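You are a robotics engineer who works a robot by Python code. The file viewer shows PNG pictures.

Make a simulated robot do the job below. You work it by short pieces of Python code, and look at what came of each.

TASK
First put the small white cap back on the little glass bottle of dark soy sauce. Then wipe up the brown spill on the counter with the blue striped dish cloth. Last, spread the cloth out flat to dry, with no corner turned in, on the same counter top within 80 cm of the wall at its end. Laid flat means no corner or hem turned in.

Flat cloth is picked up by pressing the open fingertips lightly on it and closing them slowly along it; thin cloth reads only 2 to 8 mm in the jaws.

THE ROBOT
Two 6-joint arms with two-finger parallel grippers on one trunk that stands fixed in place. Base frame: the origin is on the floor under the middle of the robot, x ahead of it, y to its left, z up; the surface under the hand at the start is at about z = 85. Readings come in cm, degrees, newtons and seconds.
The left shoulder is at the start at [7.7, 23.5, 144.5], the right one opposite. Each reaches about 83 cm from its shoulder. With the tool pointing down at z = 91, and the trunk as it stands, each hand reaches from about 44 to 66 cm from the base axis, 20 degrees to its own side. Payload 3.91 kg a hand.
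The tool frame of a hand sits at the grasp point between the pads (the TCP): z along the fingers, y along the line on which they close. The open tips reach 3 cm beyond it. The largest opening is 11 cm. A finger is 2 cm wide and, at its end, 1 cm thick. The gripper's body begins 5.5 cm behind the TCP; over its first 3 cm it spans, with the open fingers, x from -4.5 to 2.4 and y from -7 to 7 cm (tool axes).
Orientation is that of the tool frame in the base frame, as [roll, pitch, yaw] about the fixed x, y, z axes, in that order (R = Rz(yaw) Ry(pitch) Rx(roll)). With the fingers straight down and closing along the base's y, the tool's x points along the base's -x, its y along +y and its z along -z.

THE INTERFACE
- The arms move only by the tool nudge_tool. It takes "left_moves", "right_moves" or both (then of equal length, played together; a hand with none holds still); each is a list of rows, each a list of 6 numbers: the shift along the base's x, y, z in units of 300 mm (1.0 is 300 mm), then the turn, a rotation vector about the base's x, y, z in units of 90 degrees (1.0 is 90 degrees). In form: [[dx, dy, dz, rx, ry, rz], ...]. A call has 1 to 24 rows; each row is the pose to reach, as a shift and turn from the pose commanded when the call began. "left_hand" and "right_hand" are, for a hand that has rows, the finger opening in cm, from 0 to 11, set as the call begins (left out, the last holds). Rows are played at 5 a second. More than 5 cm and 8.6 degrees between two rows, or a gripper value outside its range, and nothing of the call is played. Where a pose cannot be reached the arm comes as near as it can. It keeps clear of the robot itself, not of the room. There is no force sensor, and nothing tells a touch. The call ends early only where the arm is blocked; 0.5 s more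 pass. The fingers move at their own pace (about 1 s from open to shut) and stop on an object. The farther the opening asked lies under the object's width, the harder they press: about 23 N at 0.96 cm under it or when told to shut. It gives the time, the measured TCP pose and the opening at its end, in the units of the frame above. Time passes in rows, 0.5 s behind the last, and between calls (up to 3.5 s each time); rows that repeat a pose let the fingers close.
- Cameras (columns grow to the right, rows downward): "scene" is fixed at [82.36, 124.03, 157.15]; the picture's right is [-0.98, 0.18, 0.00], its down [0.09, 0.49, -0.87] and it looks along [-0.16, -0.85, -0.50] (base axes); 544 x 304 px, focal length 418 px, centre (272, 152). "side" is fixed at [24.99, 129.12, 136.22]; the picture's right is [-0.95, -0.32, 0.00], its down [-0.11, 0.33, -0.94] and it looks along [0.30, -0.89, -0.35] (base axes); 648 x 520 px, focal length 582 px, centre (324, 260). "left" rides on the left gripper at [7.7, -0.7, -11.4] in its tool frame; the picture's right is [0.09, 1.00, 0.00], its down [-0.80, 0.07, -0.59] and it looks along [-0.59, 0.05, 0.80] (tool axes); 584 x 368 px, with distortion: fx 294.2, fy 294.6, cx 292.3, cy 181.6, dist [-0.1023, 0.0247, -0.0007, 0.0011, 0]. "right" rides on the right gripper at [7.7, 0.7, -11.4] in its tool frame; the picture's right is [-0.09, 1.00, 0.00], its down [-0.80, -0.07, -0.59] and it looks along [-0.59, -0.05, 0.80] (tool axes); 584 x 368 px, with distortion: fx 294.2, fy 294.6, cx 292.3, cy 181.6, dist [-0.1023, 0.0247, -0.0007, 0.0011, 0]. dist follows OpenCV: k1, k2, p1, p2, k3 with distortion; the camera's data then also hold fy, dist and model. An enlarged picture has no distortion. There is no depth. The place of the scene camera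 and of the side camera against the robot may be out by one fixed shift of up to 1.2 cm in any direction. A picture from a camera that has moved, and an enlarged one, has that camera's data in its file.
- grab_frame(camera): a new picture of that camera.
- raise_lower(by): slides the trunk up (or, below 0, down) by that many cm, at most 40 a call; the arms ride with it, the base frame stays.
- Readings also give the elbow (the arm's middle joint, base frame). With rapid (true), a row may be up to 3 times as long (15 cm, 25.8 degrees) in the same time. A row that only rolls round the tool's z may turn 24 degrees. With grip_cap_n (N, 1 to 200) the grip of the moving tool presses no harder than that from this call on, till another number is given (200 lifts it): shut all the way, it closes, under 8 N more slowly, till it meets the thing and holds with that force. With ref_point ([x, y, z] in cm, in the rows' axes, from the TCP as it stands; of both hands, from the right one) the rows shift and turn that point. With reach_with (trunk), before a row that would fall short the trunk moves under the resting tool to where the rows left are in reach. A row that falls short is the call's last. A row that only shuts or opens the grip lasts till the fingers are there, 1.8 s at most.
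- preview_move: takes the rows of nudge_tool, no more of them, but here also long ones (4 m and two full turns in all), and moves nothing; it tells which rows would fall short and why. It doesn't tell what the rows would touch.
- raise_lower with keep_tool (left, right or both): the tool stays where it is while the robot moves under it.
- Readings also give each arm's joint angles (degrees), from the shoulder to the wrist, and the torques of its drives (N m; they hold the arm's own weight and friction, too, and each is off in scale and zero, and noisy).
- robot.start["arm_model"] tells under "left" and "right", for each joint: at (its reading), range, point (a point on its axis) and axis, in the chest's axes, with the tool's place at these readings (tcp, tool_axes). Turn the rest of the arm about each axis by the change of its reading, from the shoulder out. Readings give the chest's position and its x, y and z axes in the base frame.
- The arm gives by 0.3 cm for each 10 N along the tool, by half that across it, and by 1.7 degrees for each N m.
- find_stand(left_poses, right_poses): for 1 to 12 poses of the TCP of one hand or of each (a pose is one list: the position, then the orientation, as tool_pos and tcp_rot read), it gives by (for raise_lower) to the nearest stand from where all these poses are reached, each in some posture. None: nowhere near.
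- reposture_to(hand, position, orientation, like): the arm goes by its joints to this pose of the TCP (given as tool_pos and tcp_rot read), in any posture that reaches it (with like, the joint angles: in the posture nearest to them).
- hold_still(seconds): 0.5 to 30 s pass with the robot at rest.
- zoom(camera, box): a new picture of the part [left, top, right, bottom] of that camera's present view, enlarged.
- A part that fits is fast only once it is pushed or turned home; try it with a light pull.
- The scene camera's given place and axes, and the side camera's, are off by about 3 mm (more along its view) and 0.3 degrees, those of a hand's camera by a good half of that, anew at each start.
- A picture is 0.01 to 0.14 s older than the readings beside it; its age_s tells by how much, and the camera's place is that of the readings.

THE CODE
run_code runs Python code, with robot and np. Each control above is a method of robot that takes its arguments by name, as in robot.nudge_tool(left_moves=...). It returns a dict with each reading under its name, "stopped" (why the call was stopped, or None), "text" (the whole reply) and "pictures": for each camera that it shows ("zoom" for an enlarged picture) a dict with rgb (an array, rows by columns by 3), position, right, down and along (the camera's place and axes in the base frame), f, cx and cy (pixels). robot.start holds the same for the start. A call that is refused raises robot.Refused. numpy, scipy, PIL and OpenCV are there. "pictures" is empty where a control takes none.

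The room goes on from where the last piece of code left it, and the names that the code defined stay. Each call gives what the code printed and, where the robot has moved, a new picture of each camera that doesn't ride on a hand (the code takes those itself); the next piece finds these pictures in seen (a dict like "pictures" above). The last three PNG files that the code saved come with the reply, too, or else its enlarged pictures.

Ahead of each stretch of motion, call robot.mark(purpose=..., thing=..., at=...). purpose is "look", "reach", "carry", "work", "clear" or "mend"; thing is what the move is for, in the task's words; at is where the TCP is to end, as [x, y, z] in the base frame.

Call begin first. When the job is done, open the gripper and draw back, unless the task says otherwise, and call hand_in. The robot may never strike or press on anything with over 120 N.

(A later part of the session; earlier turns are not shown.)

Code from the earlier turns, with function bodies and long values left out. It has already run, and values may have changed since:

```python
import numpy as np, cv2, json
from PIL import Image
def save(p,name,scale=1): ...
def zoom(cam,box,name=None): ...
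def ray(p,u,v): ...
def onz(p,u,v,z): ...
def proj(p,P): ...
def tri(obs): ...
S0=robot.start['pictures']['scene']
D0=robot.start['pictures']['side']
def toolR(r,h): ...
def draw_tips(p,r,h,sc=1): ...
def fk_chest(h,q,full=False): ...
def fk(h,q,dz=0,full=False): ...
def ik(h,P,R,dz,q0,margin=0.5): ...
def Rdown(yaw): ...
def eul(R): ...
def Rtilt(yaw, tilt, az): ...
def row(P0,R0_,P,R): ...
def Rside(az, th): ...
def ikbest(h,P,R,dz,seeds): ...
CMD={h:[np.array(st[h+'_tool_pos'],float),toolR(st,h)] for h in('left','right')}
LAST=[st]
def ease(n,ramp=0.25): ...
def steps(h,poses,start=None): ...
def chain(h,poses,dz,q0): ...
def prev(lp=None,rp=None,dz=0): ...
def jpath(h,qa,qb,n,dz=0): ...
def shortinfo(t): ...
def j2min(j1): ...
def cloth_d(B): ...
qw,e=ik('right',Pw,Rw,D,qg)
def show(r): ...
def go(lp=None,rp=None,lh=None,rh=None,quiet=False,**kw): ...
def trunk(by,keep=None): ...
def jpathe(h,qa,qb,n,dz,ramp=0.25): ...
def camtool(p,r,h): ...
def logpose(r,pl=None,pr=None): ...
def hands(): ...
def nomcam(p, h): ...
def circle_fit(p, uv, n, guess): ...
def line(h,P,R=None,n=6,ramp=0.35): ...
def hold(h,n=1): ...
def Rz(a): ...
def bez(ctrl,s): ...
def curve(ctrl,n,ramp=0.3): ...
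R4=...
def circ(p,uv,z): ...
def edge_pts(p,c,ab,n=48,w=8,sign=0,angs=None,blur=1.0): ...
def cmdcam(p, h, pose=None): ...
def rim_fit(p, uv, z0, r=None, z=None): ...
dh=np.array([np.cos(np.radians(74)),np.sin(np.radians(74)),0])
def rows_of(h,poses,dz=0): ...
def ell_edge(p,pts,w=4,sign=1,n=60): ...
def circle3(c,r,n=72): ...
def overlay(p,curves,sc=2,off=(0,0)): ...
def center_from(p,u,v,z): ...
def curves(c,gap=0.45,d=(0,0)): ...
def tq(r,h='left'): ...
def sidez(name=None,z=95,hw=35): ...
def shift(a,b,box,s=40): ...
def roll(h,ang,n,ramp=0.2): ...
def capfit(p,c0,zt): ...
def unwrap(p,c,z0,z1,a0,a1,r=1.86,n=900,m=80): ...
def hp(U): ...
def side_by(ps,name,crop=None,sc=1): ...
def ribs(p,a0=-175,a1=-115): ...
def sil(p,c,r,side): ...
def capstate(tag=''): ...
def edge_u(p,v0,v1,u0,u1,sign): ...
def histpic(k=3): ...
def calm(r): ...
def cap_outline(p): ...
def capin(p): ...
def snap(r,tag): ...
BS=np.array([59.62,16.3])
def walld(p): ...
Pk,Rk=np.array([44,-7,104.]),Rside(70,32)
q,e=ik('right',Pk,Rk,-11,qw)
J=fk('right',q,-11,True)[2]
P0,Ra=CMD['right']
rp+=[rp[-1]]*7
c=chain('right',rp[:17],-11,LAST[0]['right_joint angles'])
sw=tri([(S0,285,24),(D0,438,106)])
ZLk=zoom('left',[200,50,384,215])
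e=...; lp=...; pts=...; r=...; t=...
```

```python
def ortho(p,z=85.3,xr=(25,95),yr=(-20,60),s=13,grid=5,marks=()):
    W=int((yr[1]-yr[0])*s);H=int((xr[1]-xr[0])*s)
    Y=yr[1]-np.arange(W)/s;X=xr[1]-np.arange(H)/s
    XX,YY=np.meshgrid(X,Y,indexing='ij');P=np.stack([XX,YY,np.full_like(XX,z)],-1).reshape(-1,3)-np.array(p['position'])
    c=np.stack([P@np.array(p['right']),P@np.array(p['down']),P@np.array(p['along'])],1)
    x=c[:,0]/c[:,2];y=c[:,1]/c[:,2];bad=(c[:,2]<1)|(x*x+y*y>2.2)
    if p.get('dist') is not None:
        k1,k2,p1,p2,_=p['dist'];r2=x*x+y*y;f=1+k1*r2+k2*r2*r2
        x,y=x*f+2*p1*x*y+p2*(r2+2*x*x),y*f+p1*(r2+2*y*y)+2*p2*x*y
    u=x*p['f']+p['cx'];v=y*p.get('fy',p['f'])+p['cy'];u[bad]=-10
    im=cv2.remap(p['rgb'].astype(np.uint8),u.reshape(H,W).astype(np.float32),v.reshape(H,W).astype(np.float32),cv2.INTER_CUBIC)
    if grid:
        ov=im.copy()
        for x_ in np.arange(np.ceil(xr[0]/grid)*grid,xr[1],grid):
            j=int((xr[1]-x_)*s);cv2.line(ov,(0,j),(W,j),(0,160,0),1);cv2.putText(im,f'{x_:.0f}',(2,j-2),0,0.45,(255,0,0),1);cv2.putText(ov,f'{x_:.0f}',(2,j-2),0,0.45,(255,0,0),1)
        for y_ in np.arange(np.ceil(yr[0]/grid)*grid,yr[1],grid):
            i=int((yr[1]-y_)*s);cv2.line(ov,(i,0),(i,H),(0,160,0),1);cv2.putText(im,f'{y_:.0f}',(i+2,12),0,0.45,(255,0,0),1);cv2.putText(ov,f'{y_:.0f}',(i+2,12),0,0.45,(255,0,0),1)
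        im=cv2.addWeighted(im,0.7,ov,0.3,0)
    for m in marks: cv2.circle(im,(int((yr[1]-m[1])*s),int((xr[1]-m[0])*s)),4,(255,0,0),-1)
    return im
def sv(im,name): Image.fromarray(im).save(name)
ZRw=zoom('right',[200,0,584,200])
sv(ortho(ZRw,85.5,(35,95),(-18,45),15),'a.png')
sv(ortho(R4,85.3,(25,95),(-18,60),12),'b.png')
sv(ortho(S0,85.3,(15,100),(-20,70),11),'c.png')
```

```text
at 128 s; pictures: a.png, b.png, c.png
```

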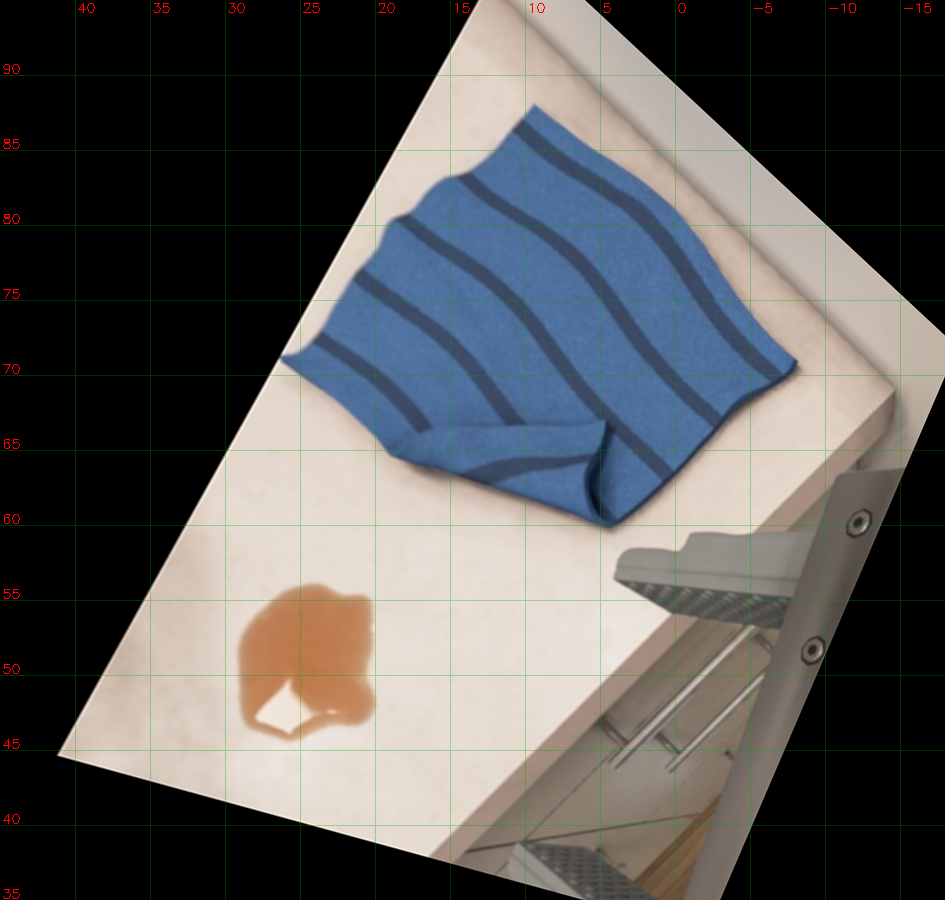

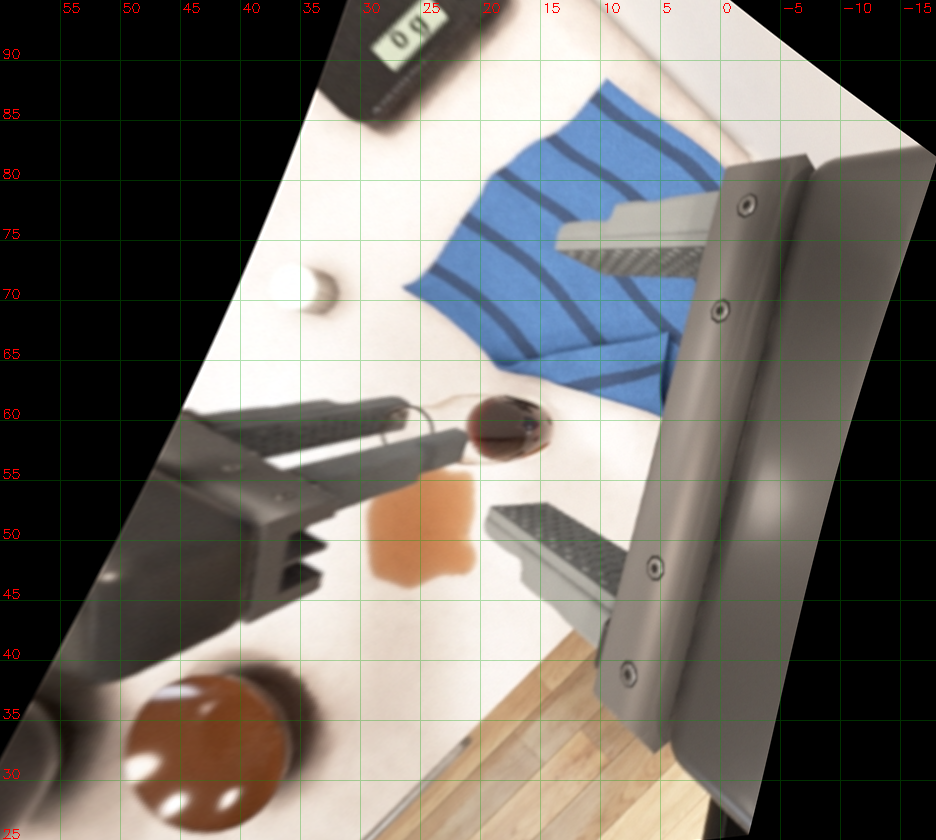

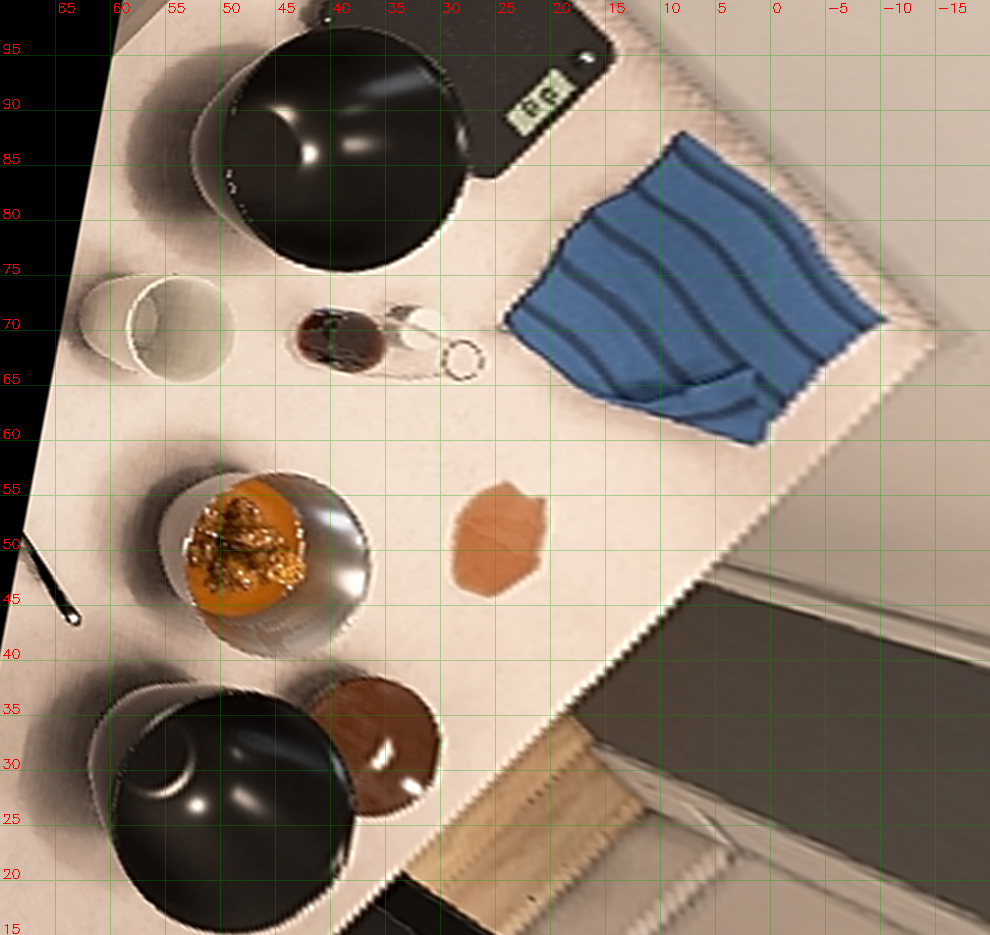

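```python
def tippose(ref,yaw,tilt,az=None):
    R=Rtilt(yaw,tilt,yaw-180 if az is None else az)
    return (np.array(ref,float)-R@np.array([1.0,0,3.0]),R)
for ref,yaw,tilt in [([70.4,18.4,85.1],135.5,22),([70.4,18.4,85.1],135.5,26),([56,23.3,85.1],180,15),([45,23.3,85.1],180,15),([45,23.3,85.1],180,0)]:
    P,R=tippose(ref,yaw,tilt);q,e=ik('left',P,R,-11,[41,24,0,43,21,-67,2]);print(ref,tilt,q.round(0),round(e,2),fk('left',q,-11,True)[2][3].round(0))
P0,Ra=CMD['left'];ref0=P0+Ra@[1.0,0,3.0];print(ref0)
refh=np.array([70.0,18.8,88.6])
pts,e=curve([ref0,ref0+[-10,-1.5,3.5],[60,27,93],refh],18,0.35)
lp=[tippose(p,190-54.5*np.clip((s-0.18)/0.82,0,1),20+4*s) for p,s in zip(pts,e)]
print(np.array(pts).round(1).tolist());print(steps('left',lp));t=prev(lp);print(t)
if 'short' not in t:
    robot.mark(purpose='clear',thing='little glass bottle of soy sauce',at=[float(x) for x in P0])
    r=go(hold('left'),lh=8.0,quiet=True)
    robot.mark(purpose='reach',thing='blue striped dish cloth',at=[float(x) for x in tippose([70.4,18.4,85.1],135.5,24)[0]])
    r=go(lp,quiet=True);tq(r)
    L37,R37=hands();save(L37,'b.png',2)
    Zs37=zoom('side',[205,265,295,345],'a.png')
```

```text
[70.4, 18.4, 85.1] 22 [ 49.   8.   0.  32.  26. -65. -46.] 0.0 [ 37.  25. 113.]
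[70.4, 18.4, 85.1] 26 [ 46.   8.   0.  37.  29. -64. -47.] 0.0 [ 36.  26. 111.]
[56, 23.3, 85.1] 15 [ 21.   4.   0.  84.   4. -89.   5.] 0.0 [ 23.  26. 102.]
[45, 23.3, 85.1] 15 [  4.   0.   0. 106.   0. -95.   1.] 0.0 [12. 24. 99.]
[45, 23.3, 85.1] 0 [  13.    3.    0.   96.    3. -108.    4.] 0.0 [ 18.  25. 100.]
[69.05 41.42 87.04]
[[68.9, 41.4, 87.1], [68.3, 41.3, 87.3], [67.4, 41.0, 87.6], [66.2, 40.5, 88.1], [64.7, 39.6, 88.8], [63.3, 38.1, 89.5], [62.3, 35.8, 90.2], [62.0, 33.4, 90.7], [62.2, 30.9, 90.9], [62.9, 28.4, 90.9], [63.9, 26.1, 90.8], [65.2, 23.9, 90.4], [66.6, 22.2, 90.0], [67.7, 20.9, 89.5], [68.7, 19.9, 89.2], [69.4, 19.3, 88.9], [69.9, 18.9, 88.7], [70.0, 18.8, 88.6]]
(np.float64(2.53), np.float64(5.68))
every row is in reach
left cmd [69.78 19.01 91.75] read [69.48, 19.09, 91.81] [179.8, 24.0, 135.3] open 8.04 q [43.5, 9.0, 0.0, 50.1, 26.1, -74.3, -42.2] tq [17.47, 4.62, 0.07, 6.73, 0.19, 0.32, 0.06]
at 133 s; pictures: scene, side, b.png, a.png
```

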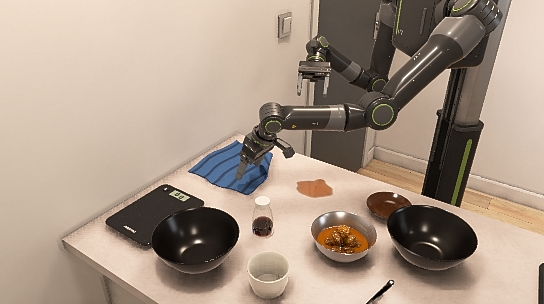

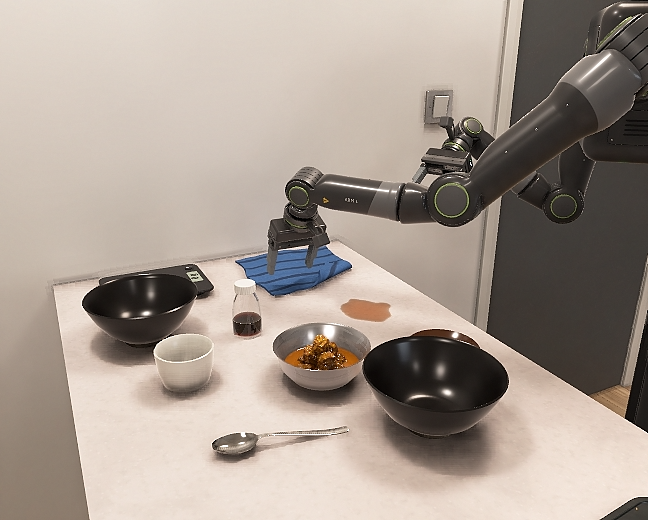

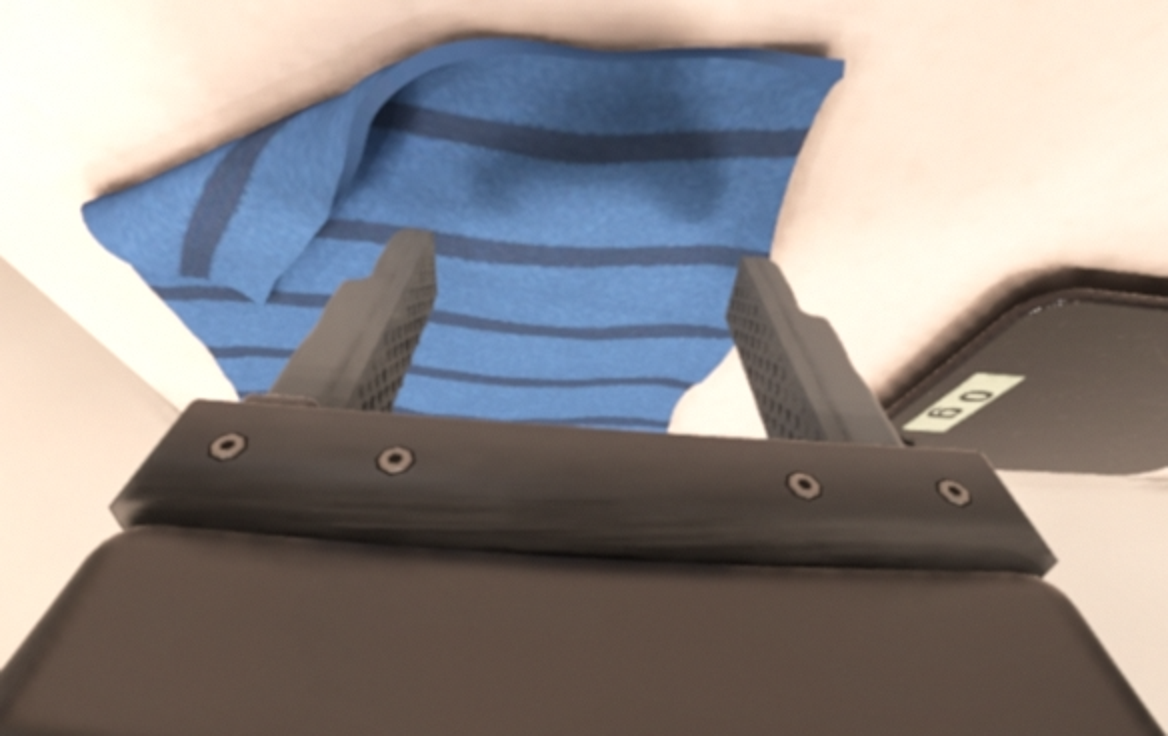

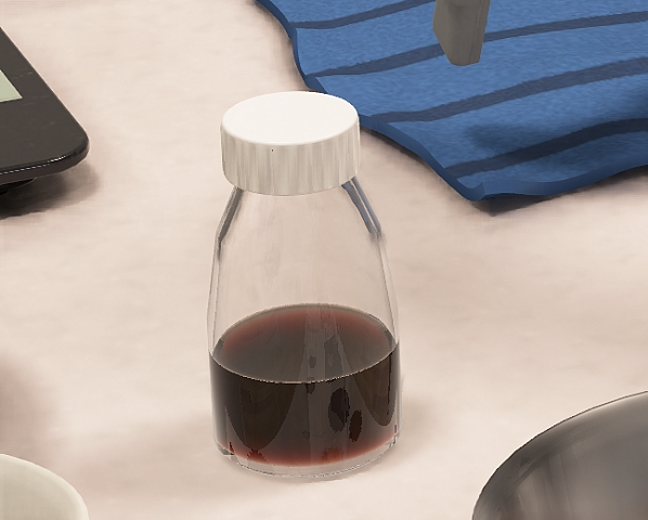

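```python
P1,R1_=tippose([70.4,18.4,85.1],135.5,24)
r=go(line('left',P1,R1_,7,0.4),lh=5.0,quiet=True);tq(r)
L38,R38=hands();save(L38,'b.png',2)
Zs38=zoom('side',[225,225,365,320],'a.png')
```

```text
left cmd [70.18 18.61 88.25] read [70.05, 18.72, 88.58] [179.7, 24.0, 135.4] open 5.05 q [45.6, 8.1, 0.0, 39.8, 26.8, -66.5, -45.5] tq [16.69, 2.7, -0.08, 5.26, 0.09, 0.17, 0.14]
at 135 s; pictures: scene, side, b.png, a.png
```

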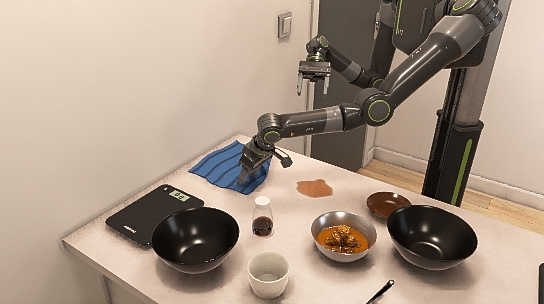

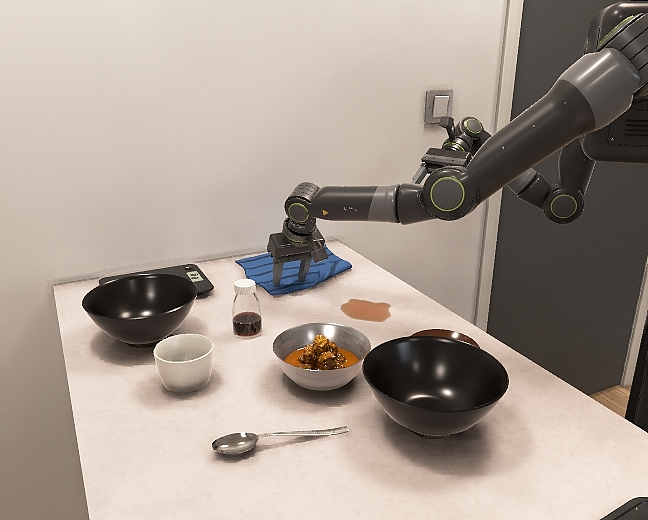

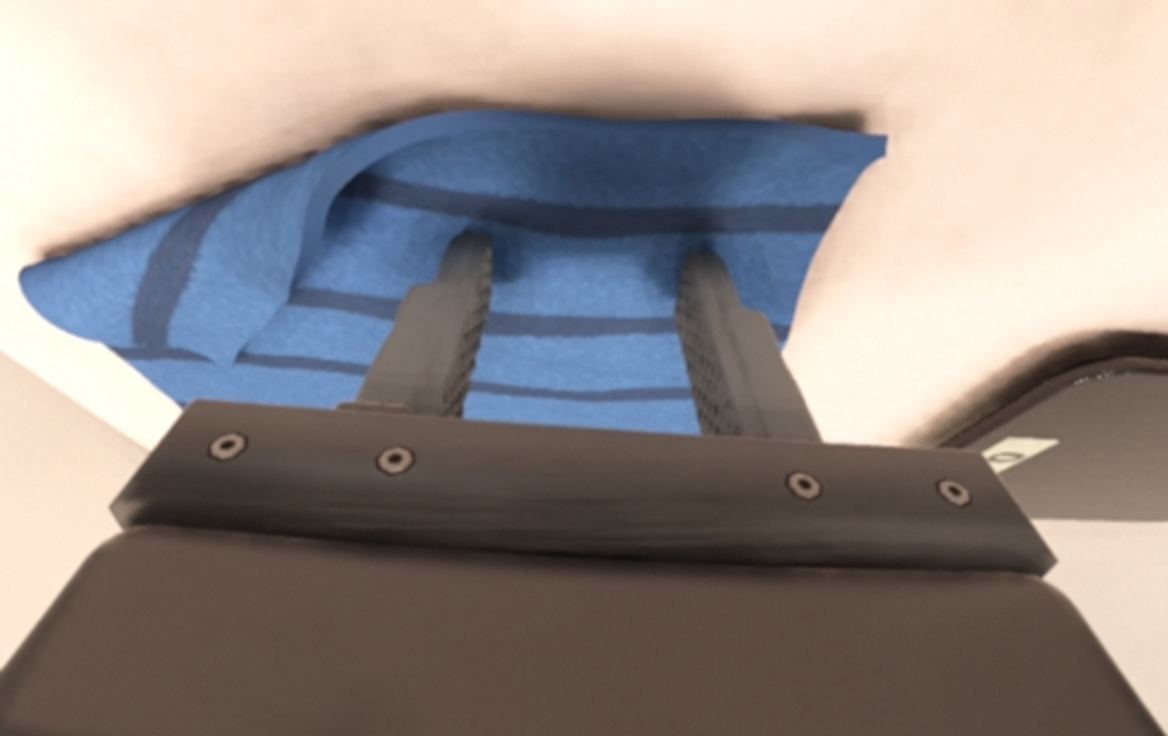

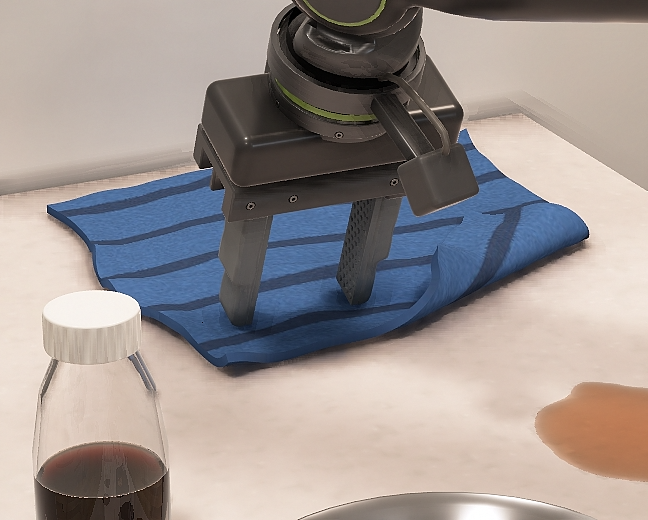

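```python
ZW=85.0
pts,e=curve([[70.4,18.4,ZW],[66,21.5,ZW],[62,23.2,ZW],[57.5,23.2,ZW]],12,0.25)
lp=[tippose(p,135.5+44.5*s,24-7*s) for p,s in zip(pts,e)]
t=prev(lp);print(t,steps('left',lp))
if 'short' not in t:
    robot.mark(purpose='work',thing='brown spill, with the blue striped dish cloth',at=[float(x) for x in tippose([45,23.2,ZW],180,15)[0]])
    r=go(lp,quiet=True);tq(r)
    L39,R39=hands();save(L39,'b.png',2);save(R39,'c.png',2)
    Zs39=zoom('side',[240,225,430,345],'a.png')
```

```text
every row is in reach (np.float64(1.51), np.float64(5.01))
left cmd [57.58 23.2  88.16] read [57.61, 23.25, 88.48] [179.8, 17.5, 179.9] open 5.05 q [21.1, 4.4, 0.0, 83.6, 3.6, -86.4, 4.6] tq [9.46, 1.93, 0.16, 4.4, -0.1, -0.36, 0.13]
at 137 s; pictures: scene, side, b.png, c.png, a.png
```

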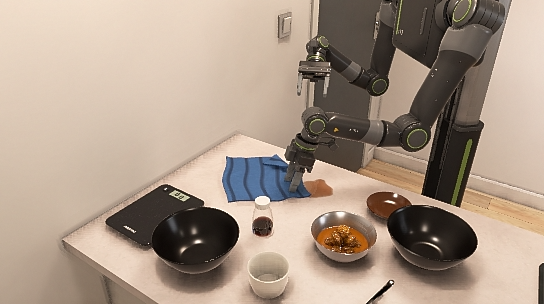

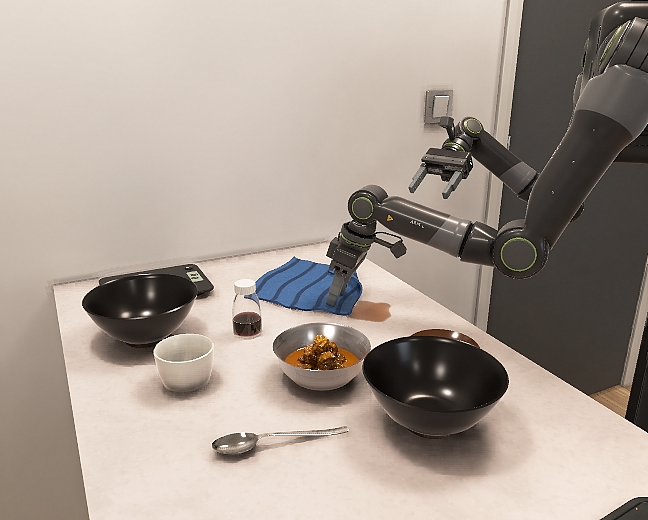

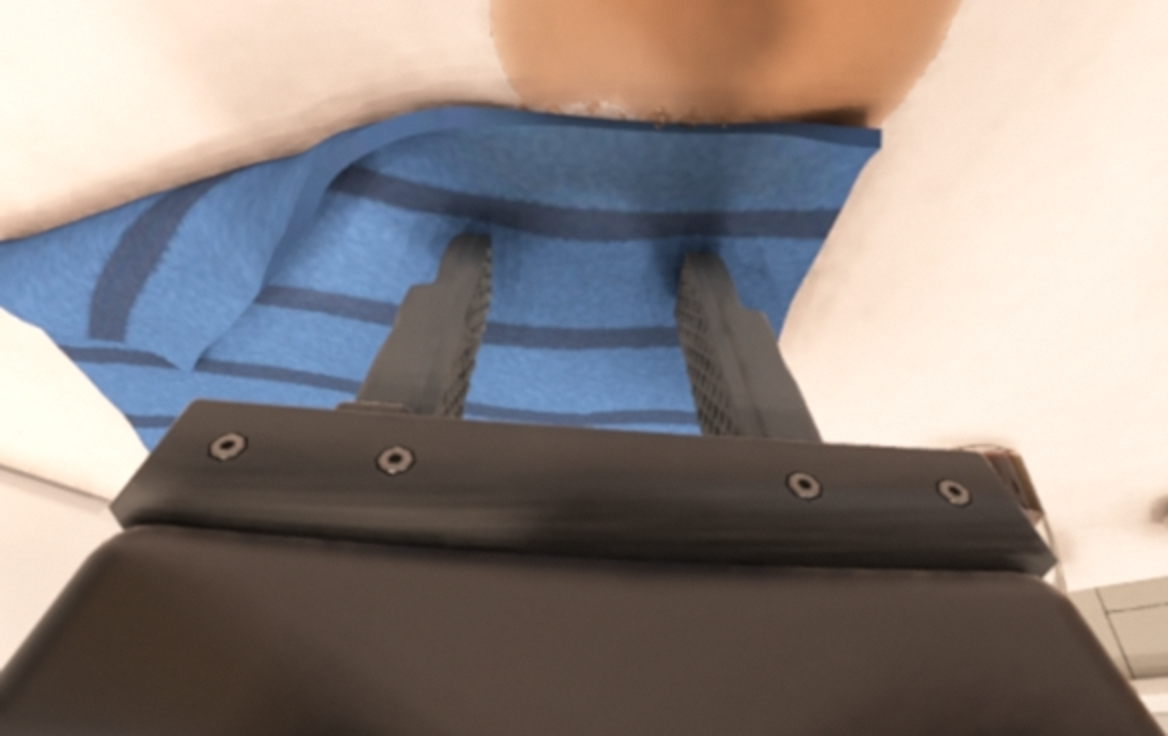

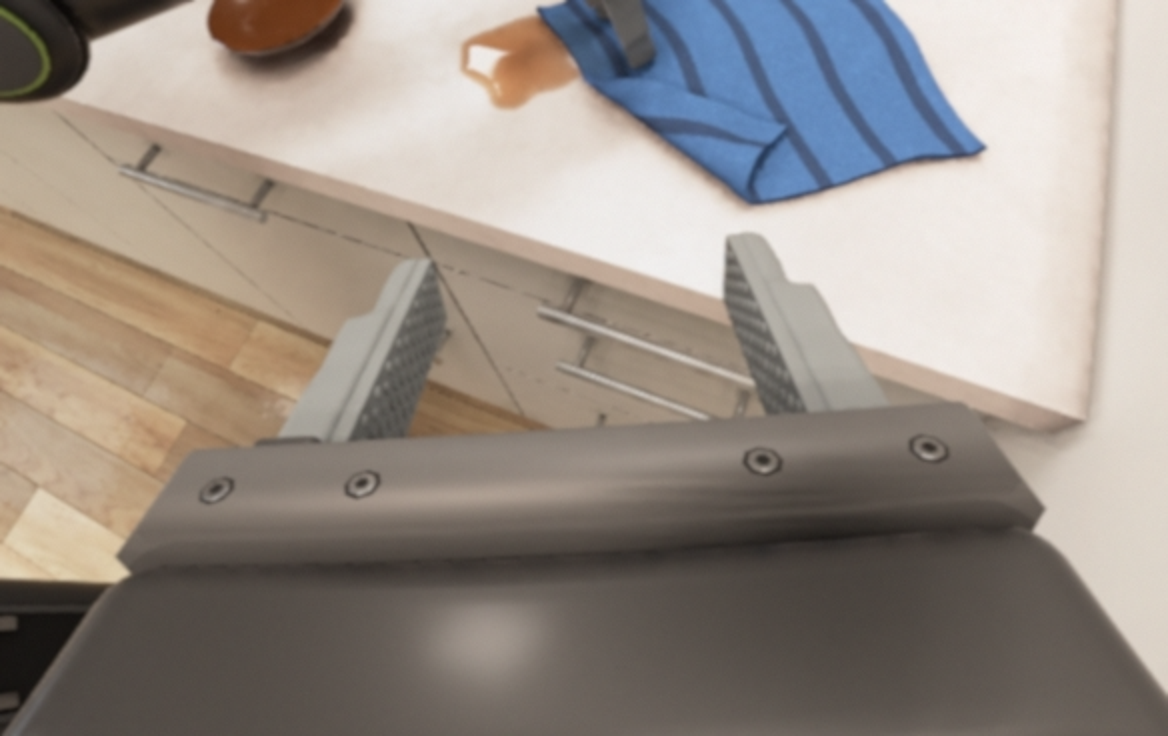

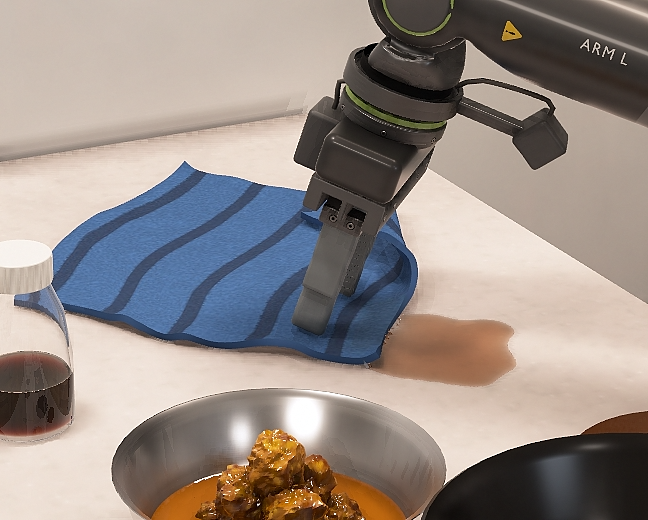

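```python
pts,e=curve([[57.5,23.2,ZW],[53,23.4,ZW],[49,23.6,ZW],[44.8,23.6,ZW]],16,0.2)
lp=[tippose(p,180+9*s,17-5*s) for p,s in zip(pts,e)]
t=prev(lp);print(t,steps('left',lp))
if 'short' not in t:
    r=go(lp,quiet=True);tq(r)
    L40,R40=hands();save(L40,'b.png',2);save(R40,'c.png',2)
    Zs40=zoom('side',[260,225,450,345],'a.png')
```

```text
every row is in reach (np.float64(0.97), np.float64(0.8))
left cmd [45.15 23.66 88.14] read [45.19, 23.48, 88.41] [179.7, 12.5, -171.4] open 5.05 q [4.7, 0.2, 0.0, 106.1, -2.0, -98.3, 9.3] tq [4.64, 1.13, -0.09, 4.61, 0.02, -0.51, 0.05]
at 141 s; pictures: scene, side, b.png, c.png, a.png
```

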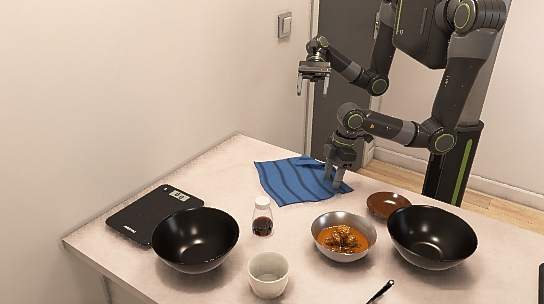

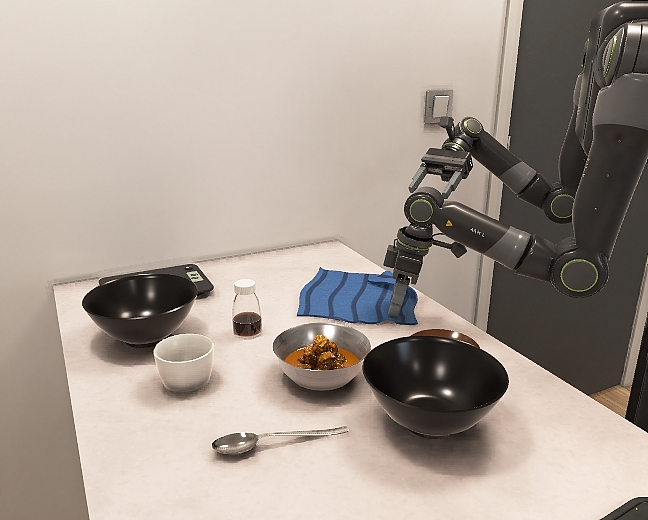

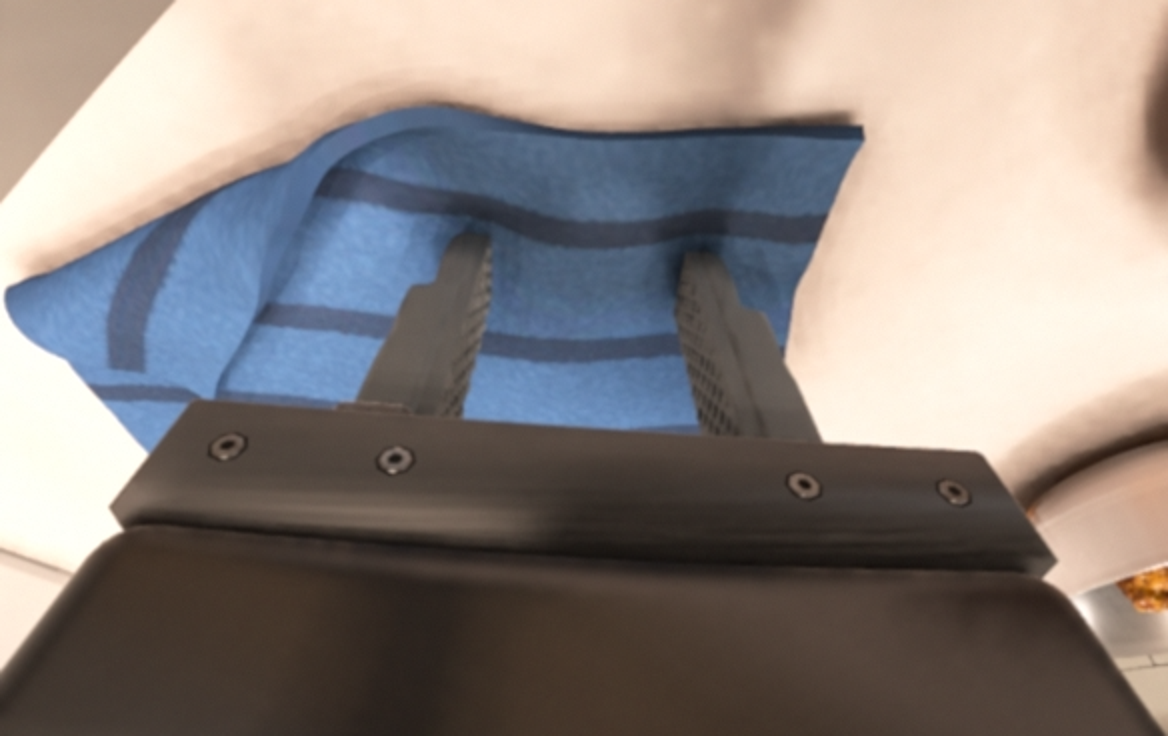

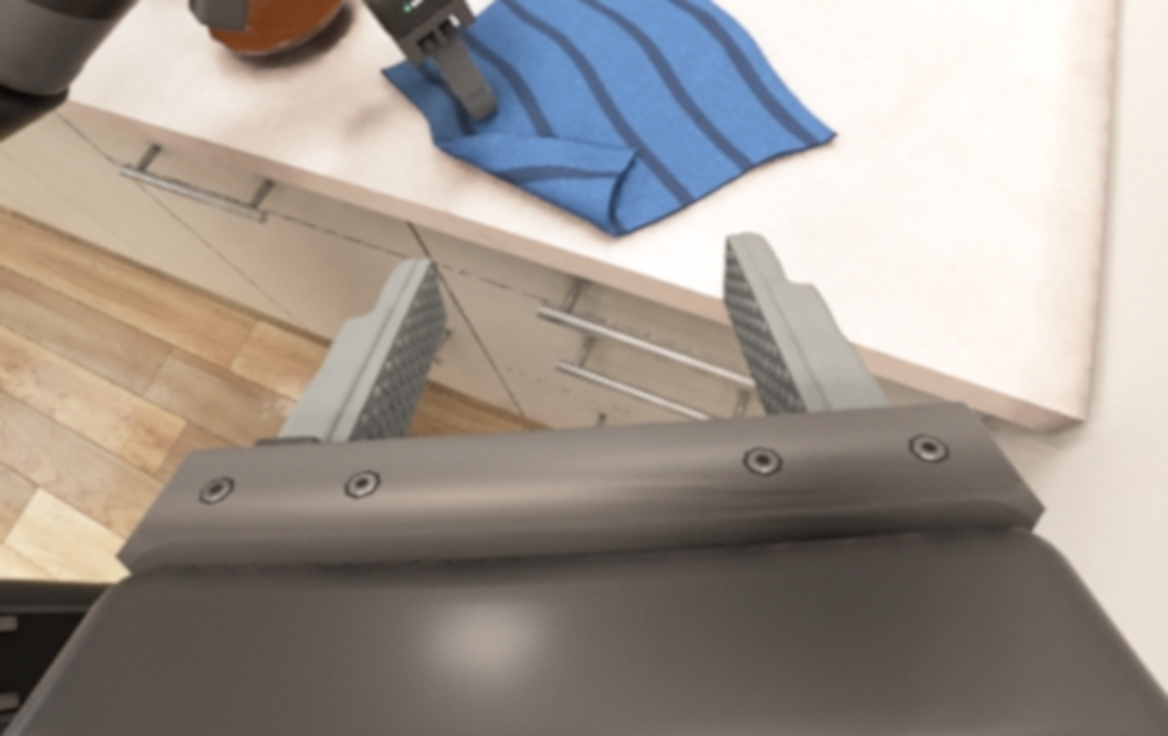

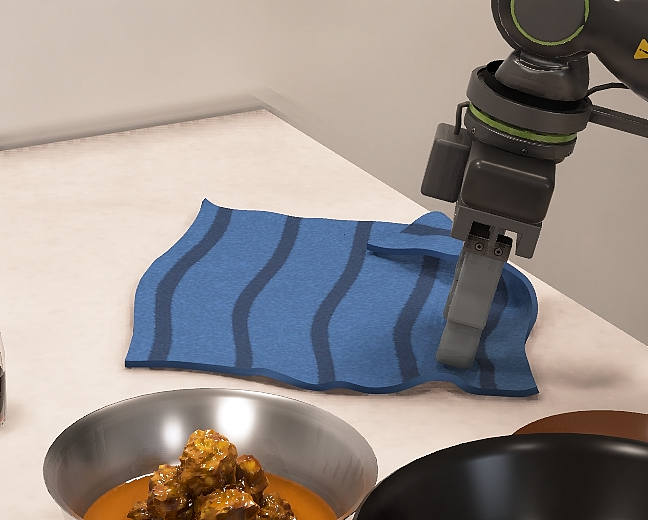

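```python
pts,e=curve([[44.8,23.6,ZW],[44.3,27,ZW],[47,26.8,ZW],[51.5,26.6,ZW]],12,0.2)
lp=[tippose(p,189-8*s,12) for p,s in zip(pts,e)]
t=prev(lp);print(t,steps('left',lp))
if 'short' not in t:
    robot.mark(purpose='work',thing='brown spill, with the blue striped dish cloth',at=[float(x) for x in tippose([58,26,ZW],175,15)[0]])
    r=go(lp,quiet=True);tq(r)
    L41,R41=hands();save(L41,'b.png',2);save(R41,'c.png',2)
    Zs41=zoom('side',[250,225,440,345],'a.png')
```

```text
every row is in reach (np.float64(0.91), np.float64(0.83))
left cmd [51.85 26.61 88.14] read [51.64, 26.58, 88.31] [180.0, 11.8, -178.9] open 5.05 q [14.8, 8.6, 0.0, 92.8, 8.0, -95.3, 5.0] tq [10.04, 2.44, 0.01, 4.88, -0.09, 0.72, 0.05]
at 144 s; pictures: scene, side, b.png, c.png, a.png
```

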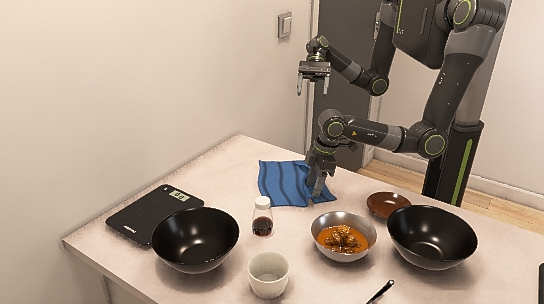

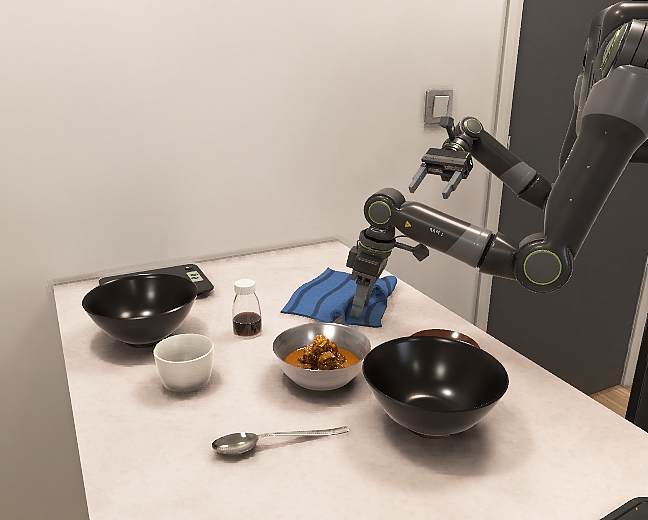

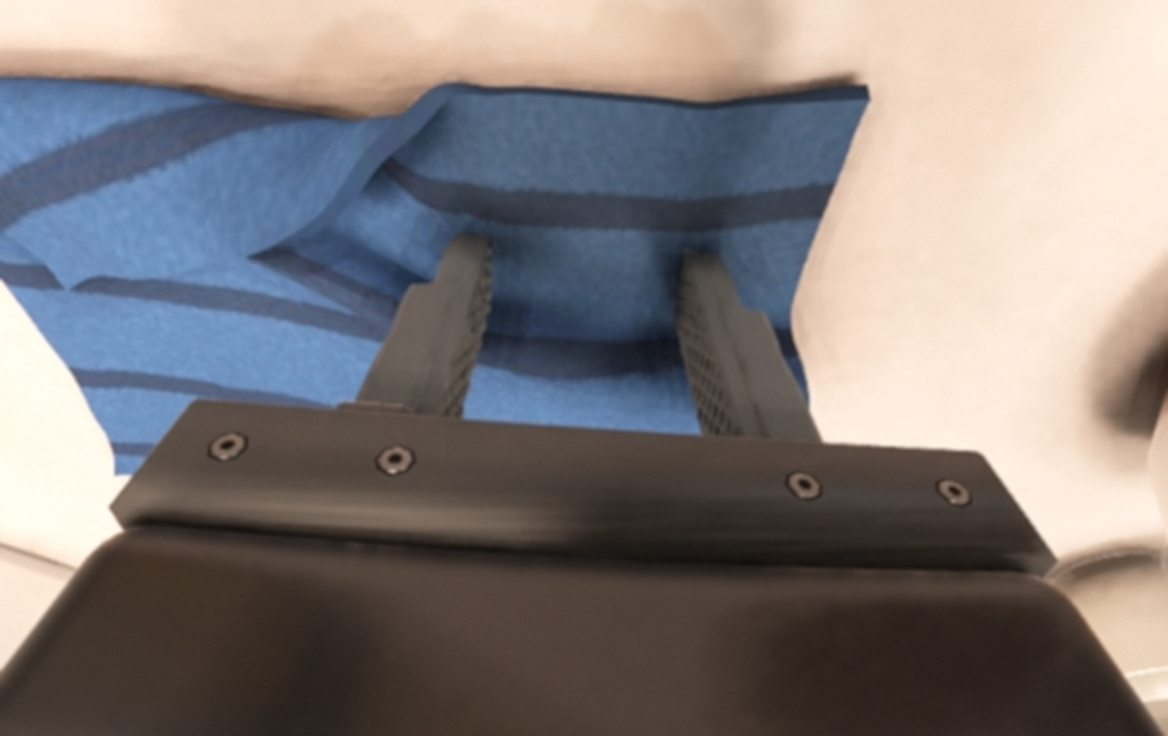

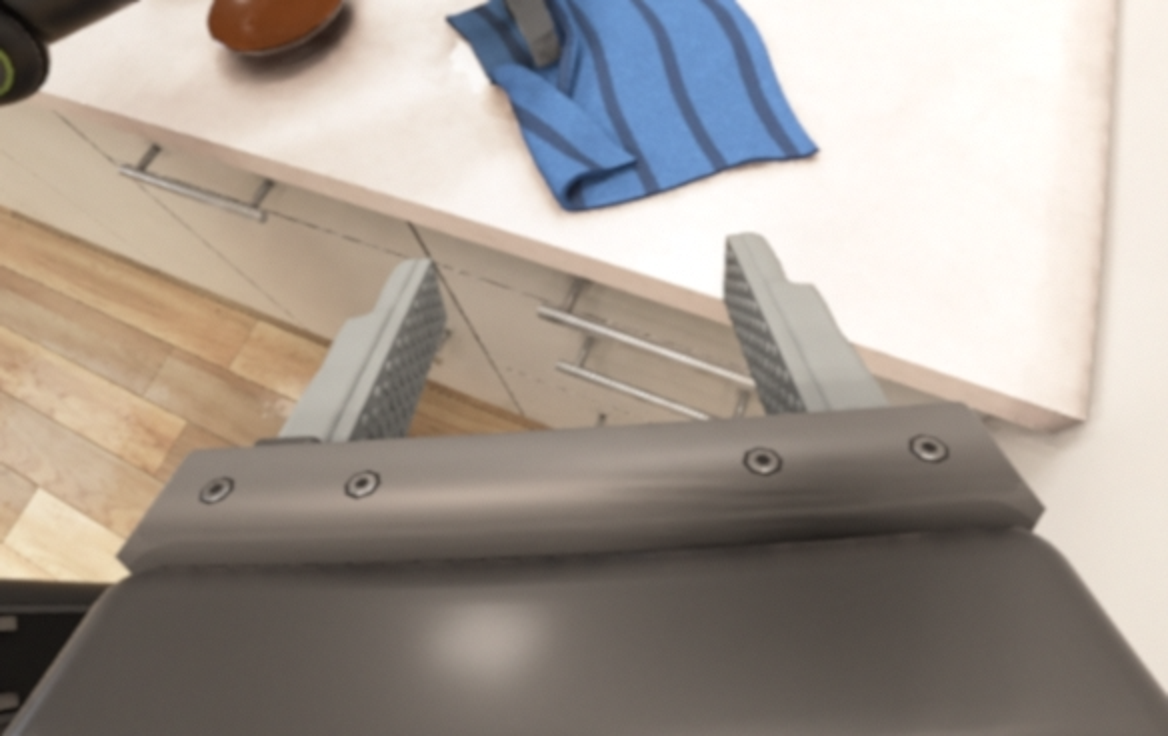

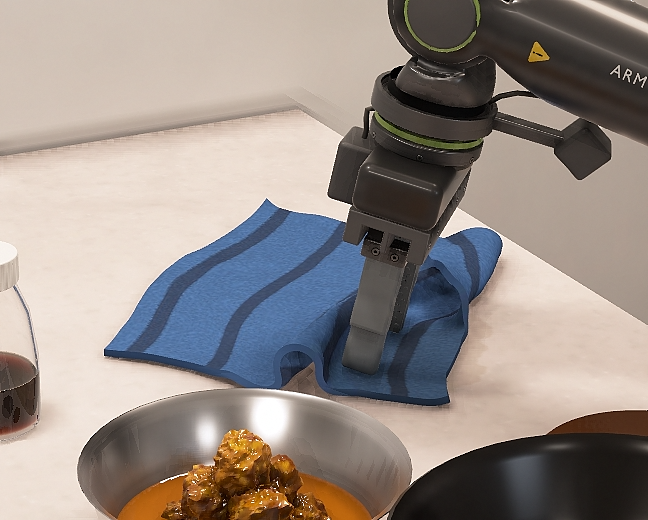

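```python
Zt=zoom('left',[130,0,430,100],'a.png')
ZRw=zoom('right',[180,0,460,130]);save(ZRw,'b.png',2)
Zc41=zoom('scene',[245,140,365,220]);save(Zc41,'c.png',2)
print([onz(L41,u/2,v/2,85).round(1) for u,v in[(300,50),(350,15),(450,20),(600,10),(720,30)]])
```

```text
[array([47. , 19.7, 85. ]), array([46.2, 20.9, 85. ]), array([46.1, 23. , 85. ]), array([45.6, 26.1, 85. ]), array([45.7, 28.6, 85. ])]
at 144 s; pictures: a.png, b.png, c.png
```

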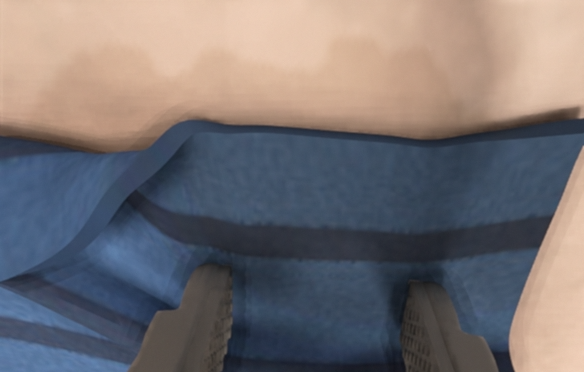

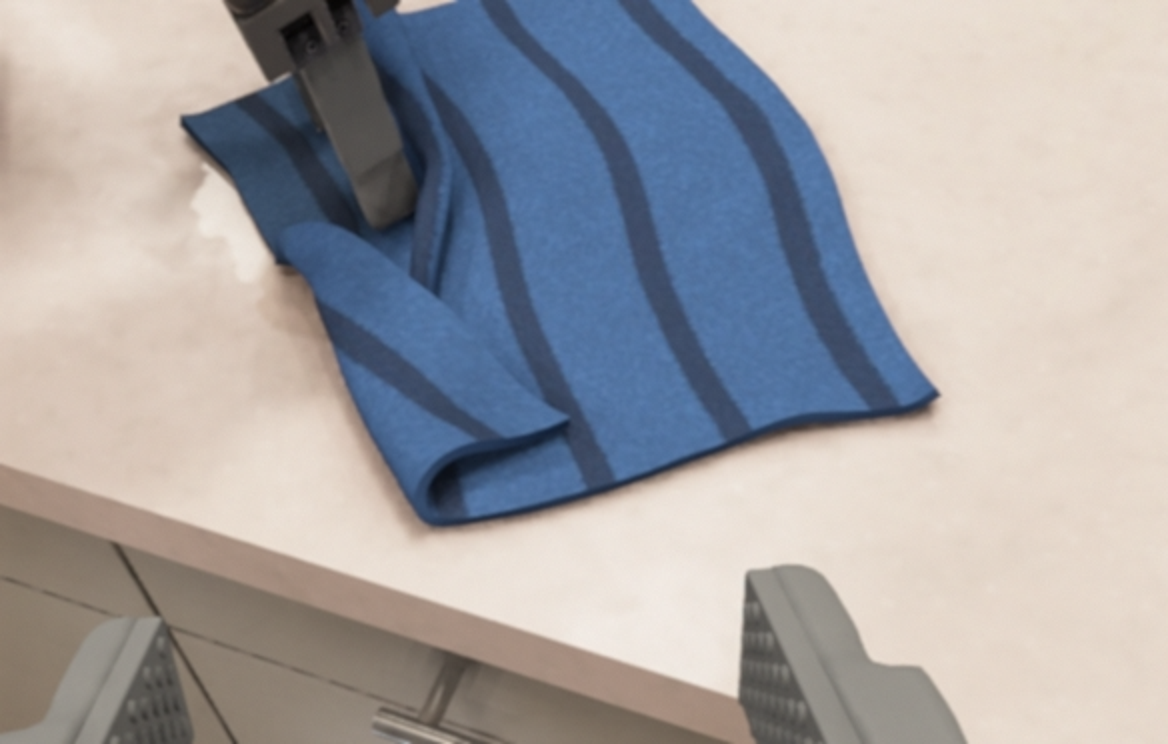

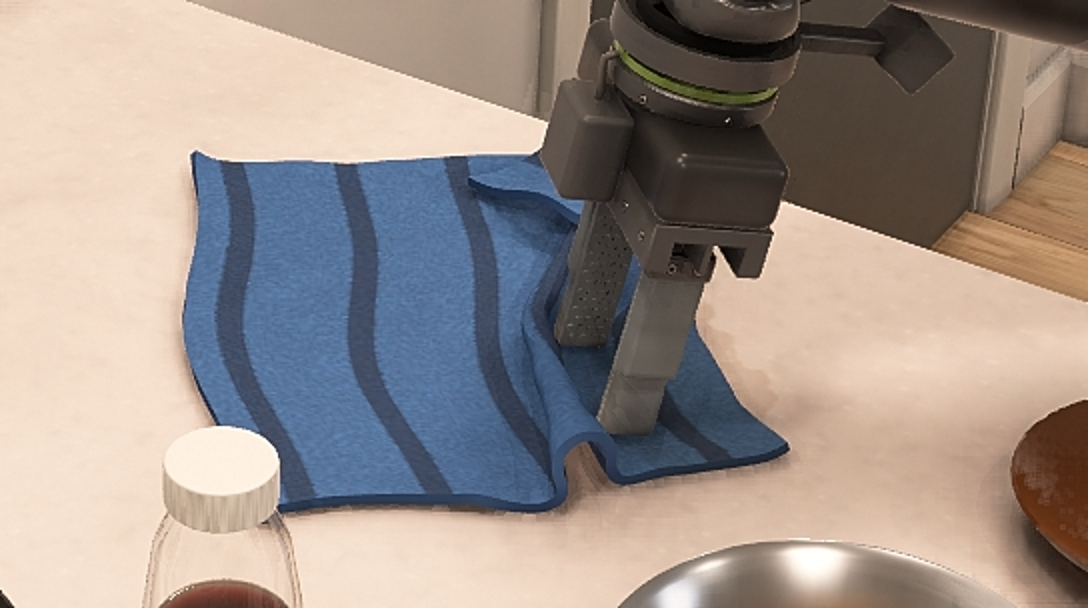

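```python
pts,e=curve([[51.5,26.6,ZW],[49,25.2,ZW],[45,25.0,ZW],[41.5,25.2,ZW]],12,0.2)
lp=[tippose(p,181+7*s,12-4*s) for p,s in zip(pts,e)]
t=prev(lp);print(t,steps('left',lp))
if 'short' not in t:
    robot.mark(purpose='work',thing='brown spill, with the blue striped dish cloth',at=[float(x) for x in lp[-1][0]])
    r=go(lp,quiet=True);tq(r)
    L42,R42=hands();save(L42,'b.png',2)
    ZRw=zoom('right',[150,0,460,140]);sv(ortho(ZRw,85.5,(28,78),(-5,45),18),'c.png')
    Zc42=zoom('scene',[245,140,365,220]);save(Zc42,'a.png',2)
```

```text
every row is in reach (np.float64(1.04), np.float64(0.83))
left cmd [42.07 25.28 88.11] read [42.04, 25.3, 88.29] [179.9, 8.5, -172.3] open 5.05 q [2.0, 3.5, 0.0, 109.5, 2.2, -102.9, 9.1] tq [2.59, 0.7, -0.14, 4.09, -0.03, -0.69, 0.01]
at 148 s; pictures: scene, side, b.png, c.png, a.png
```

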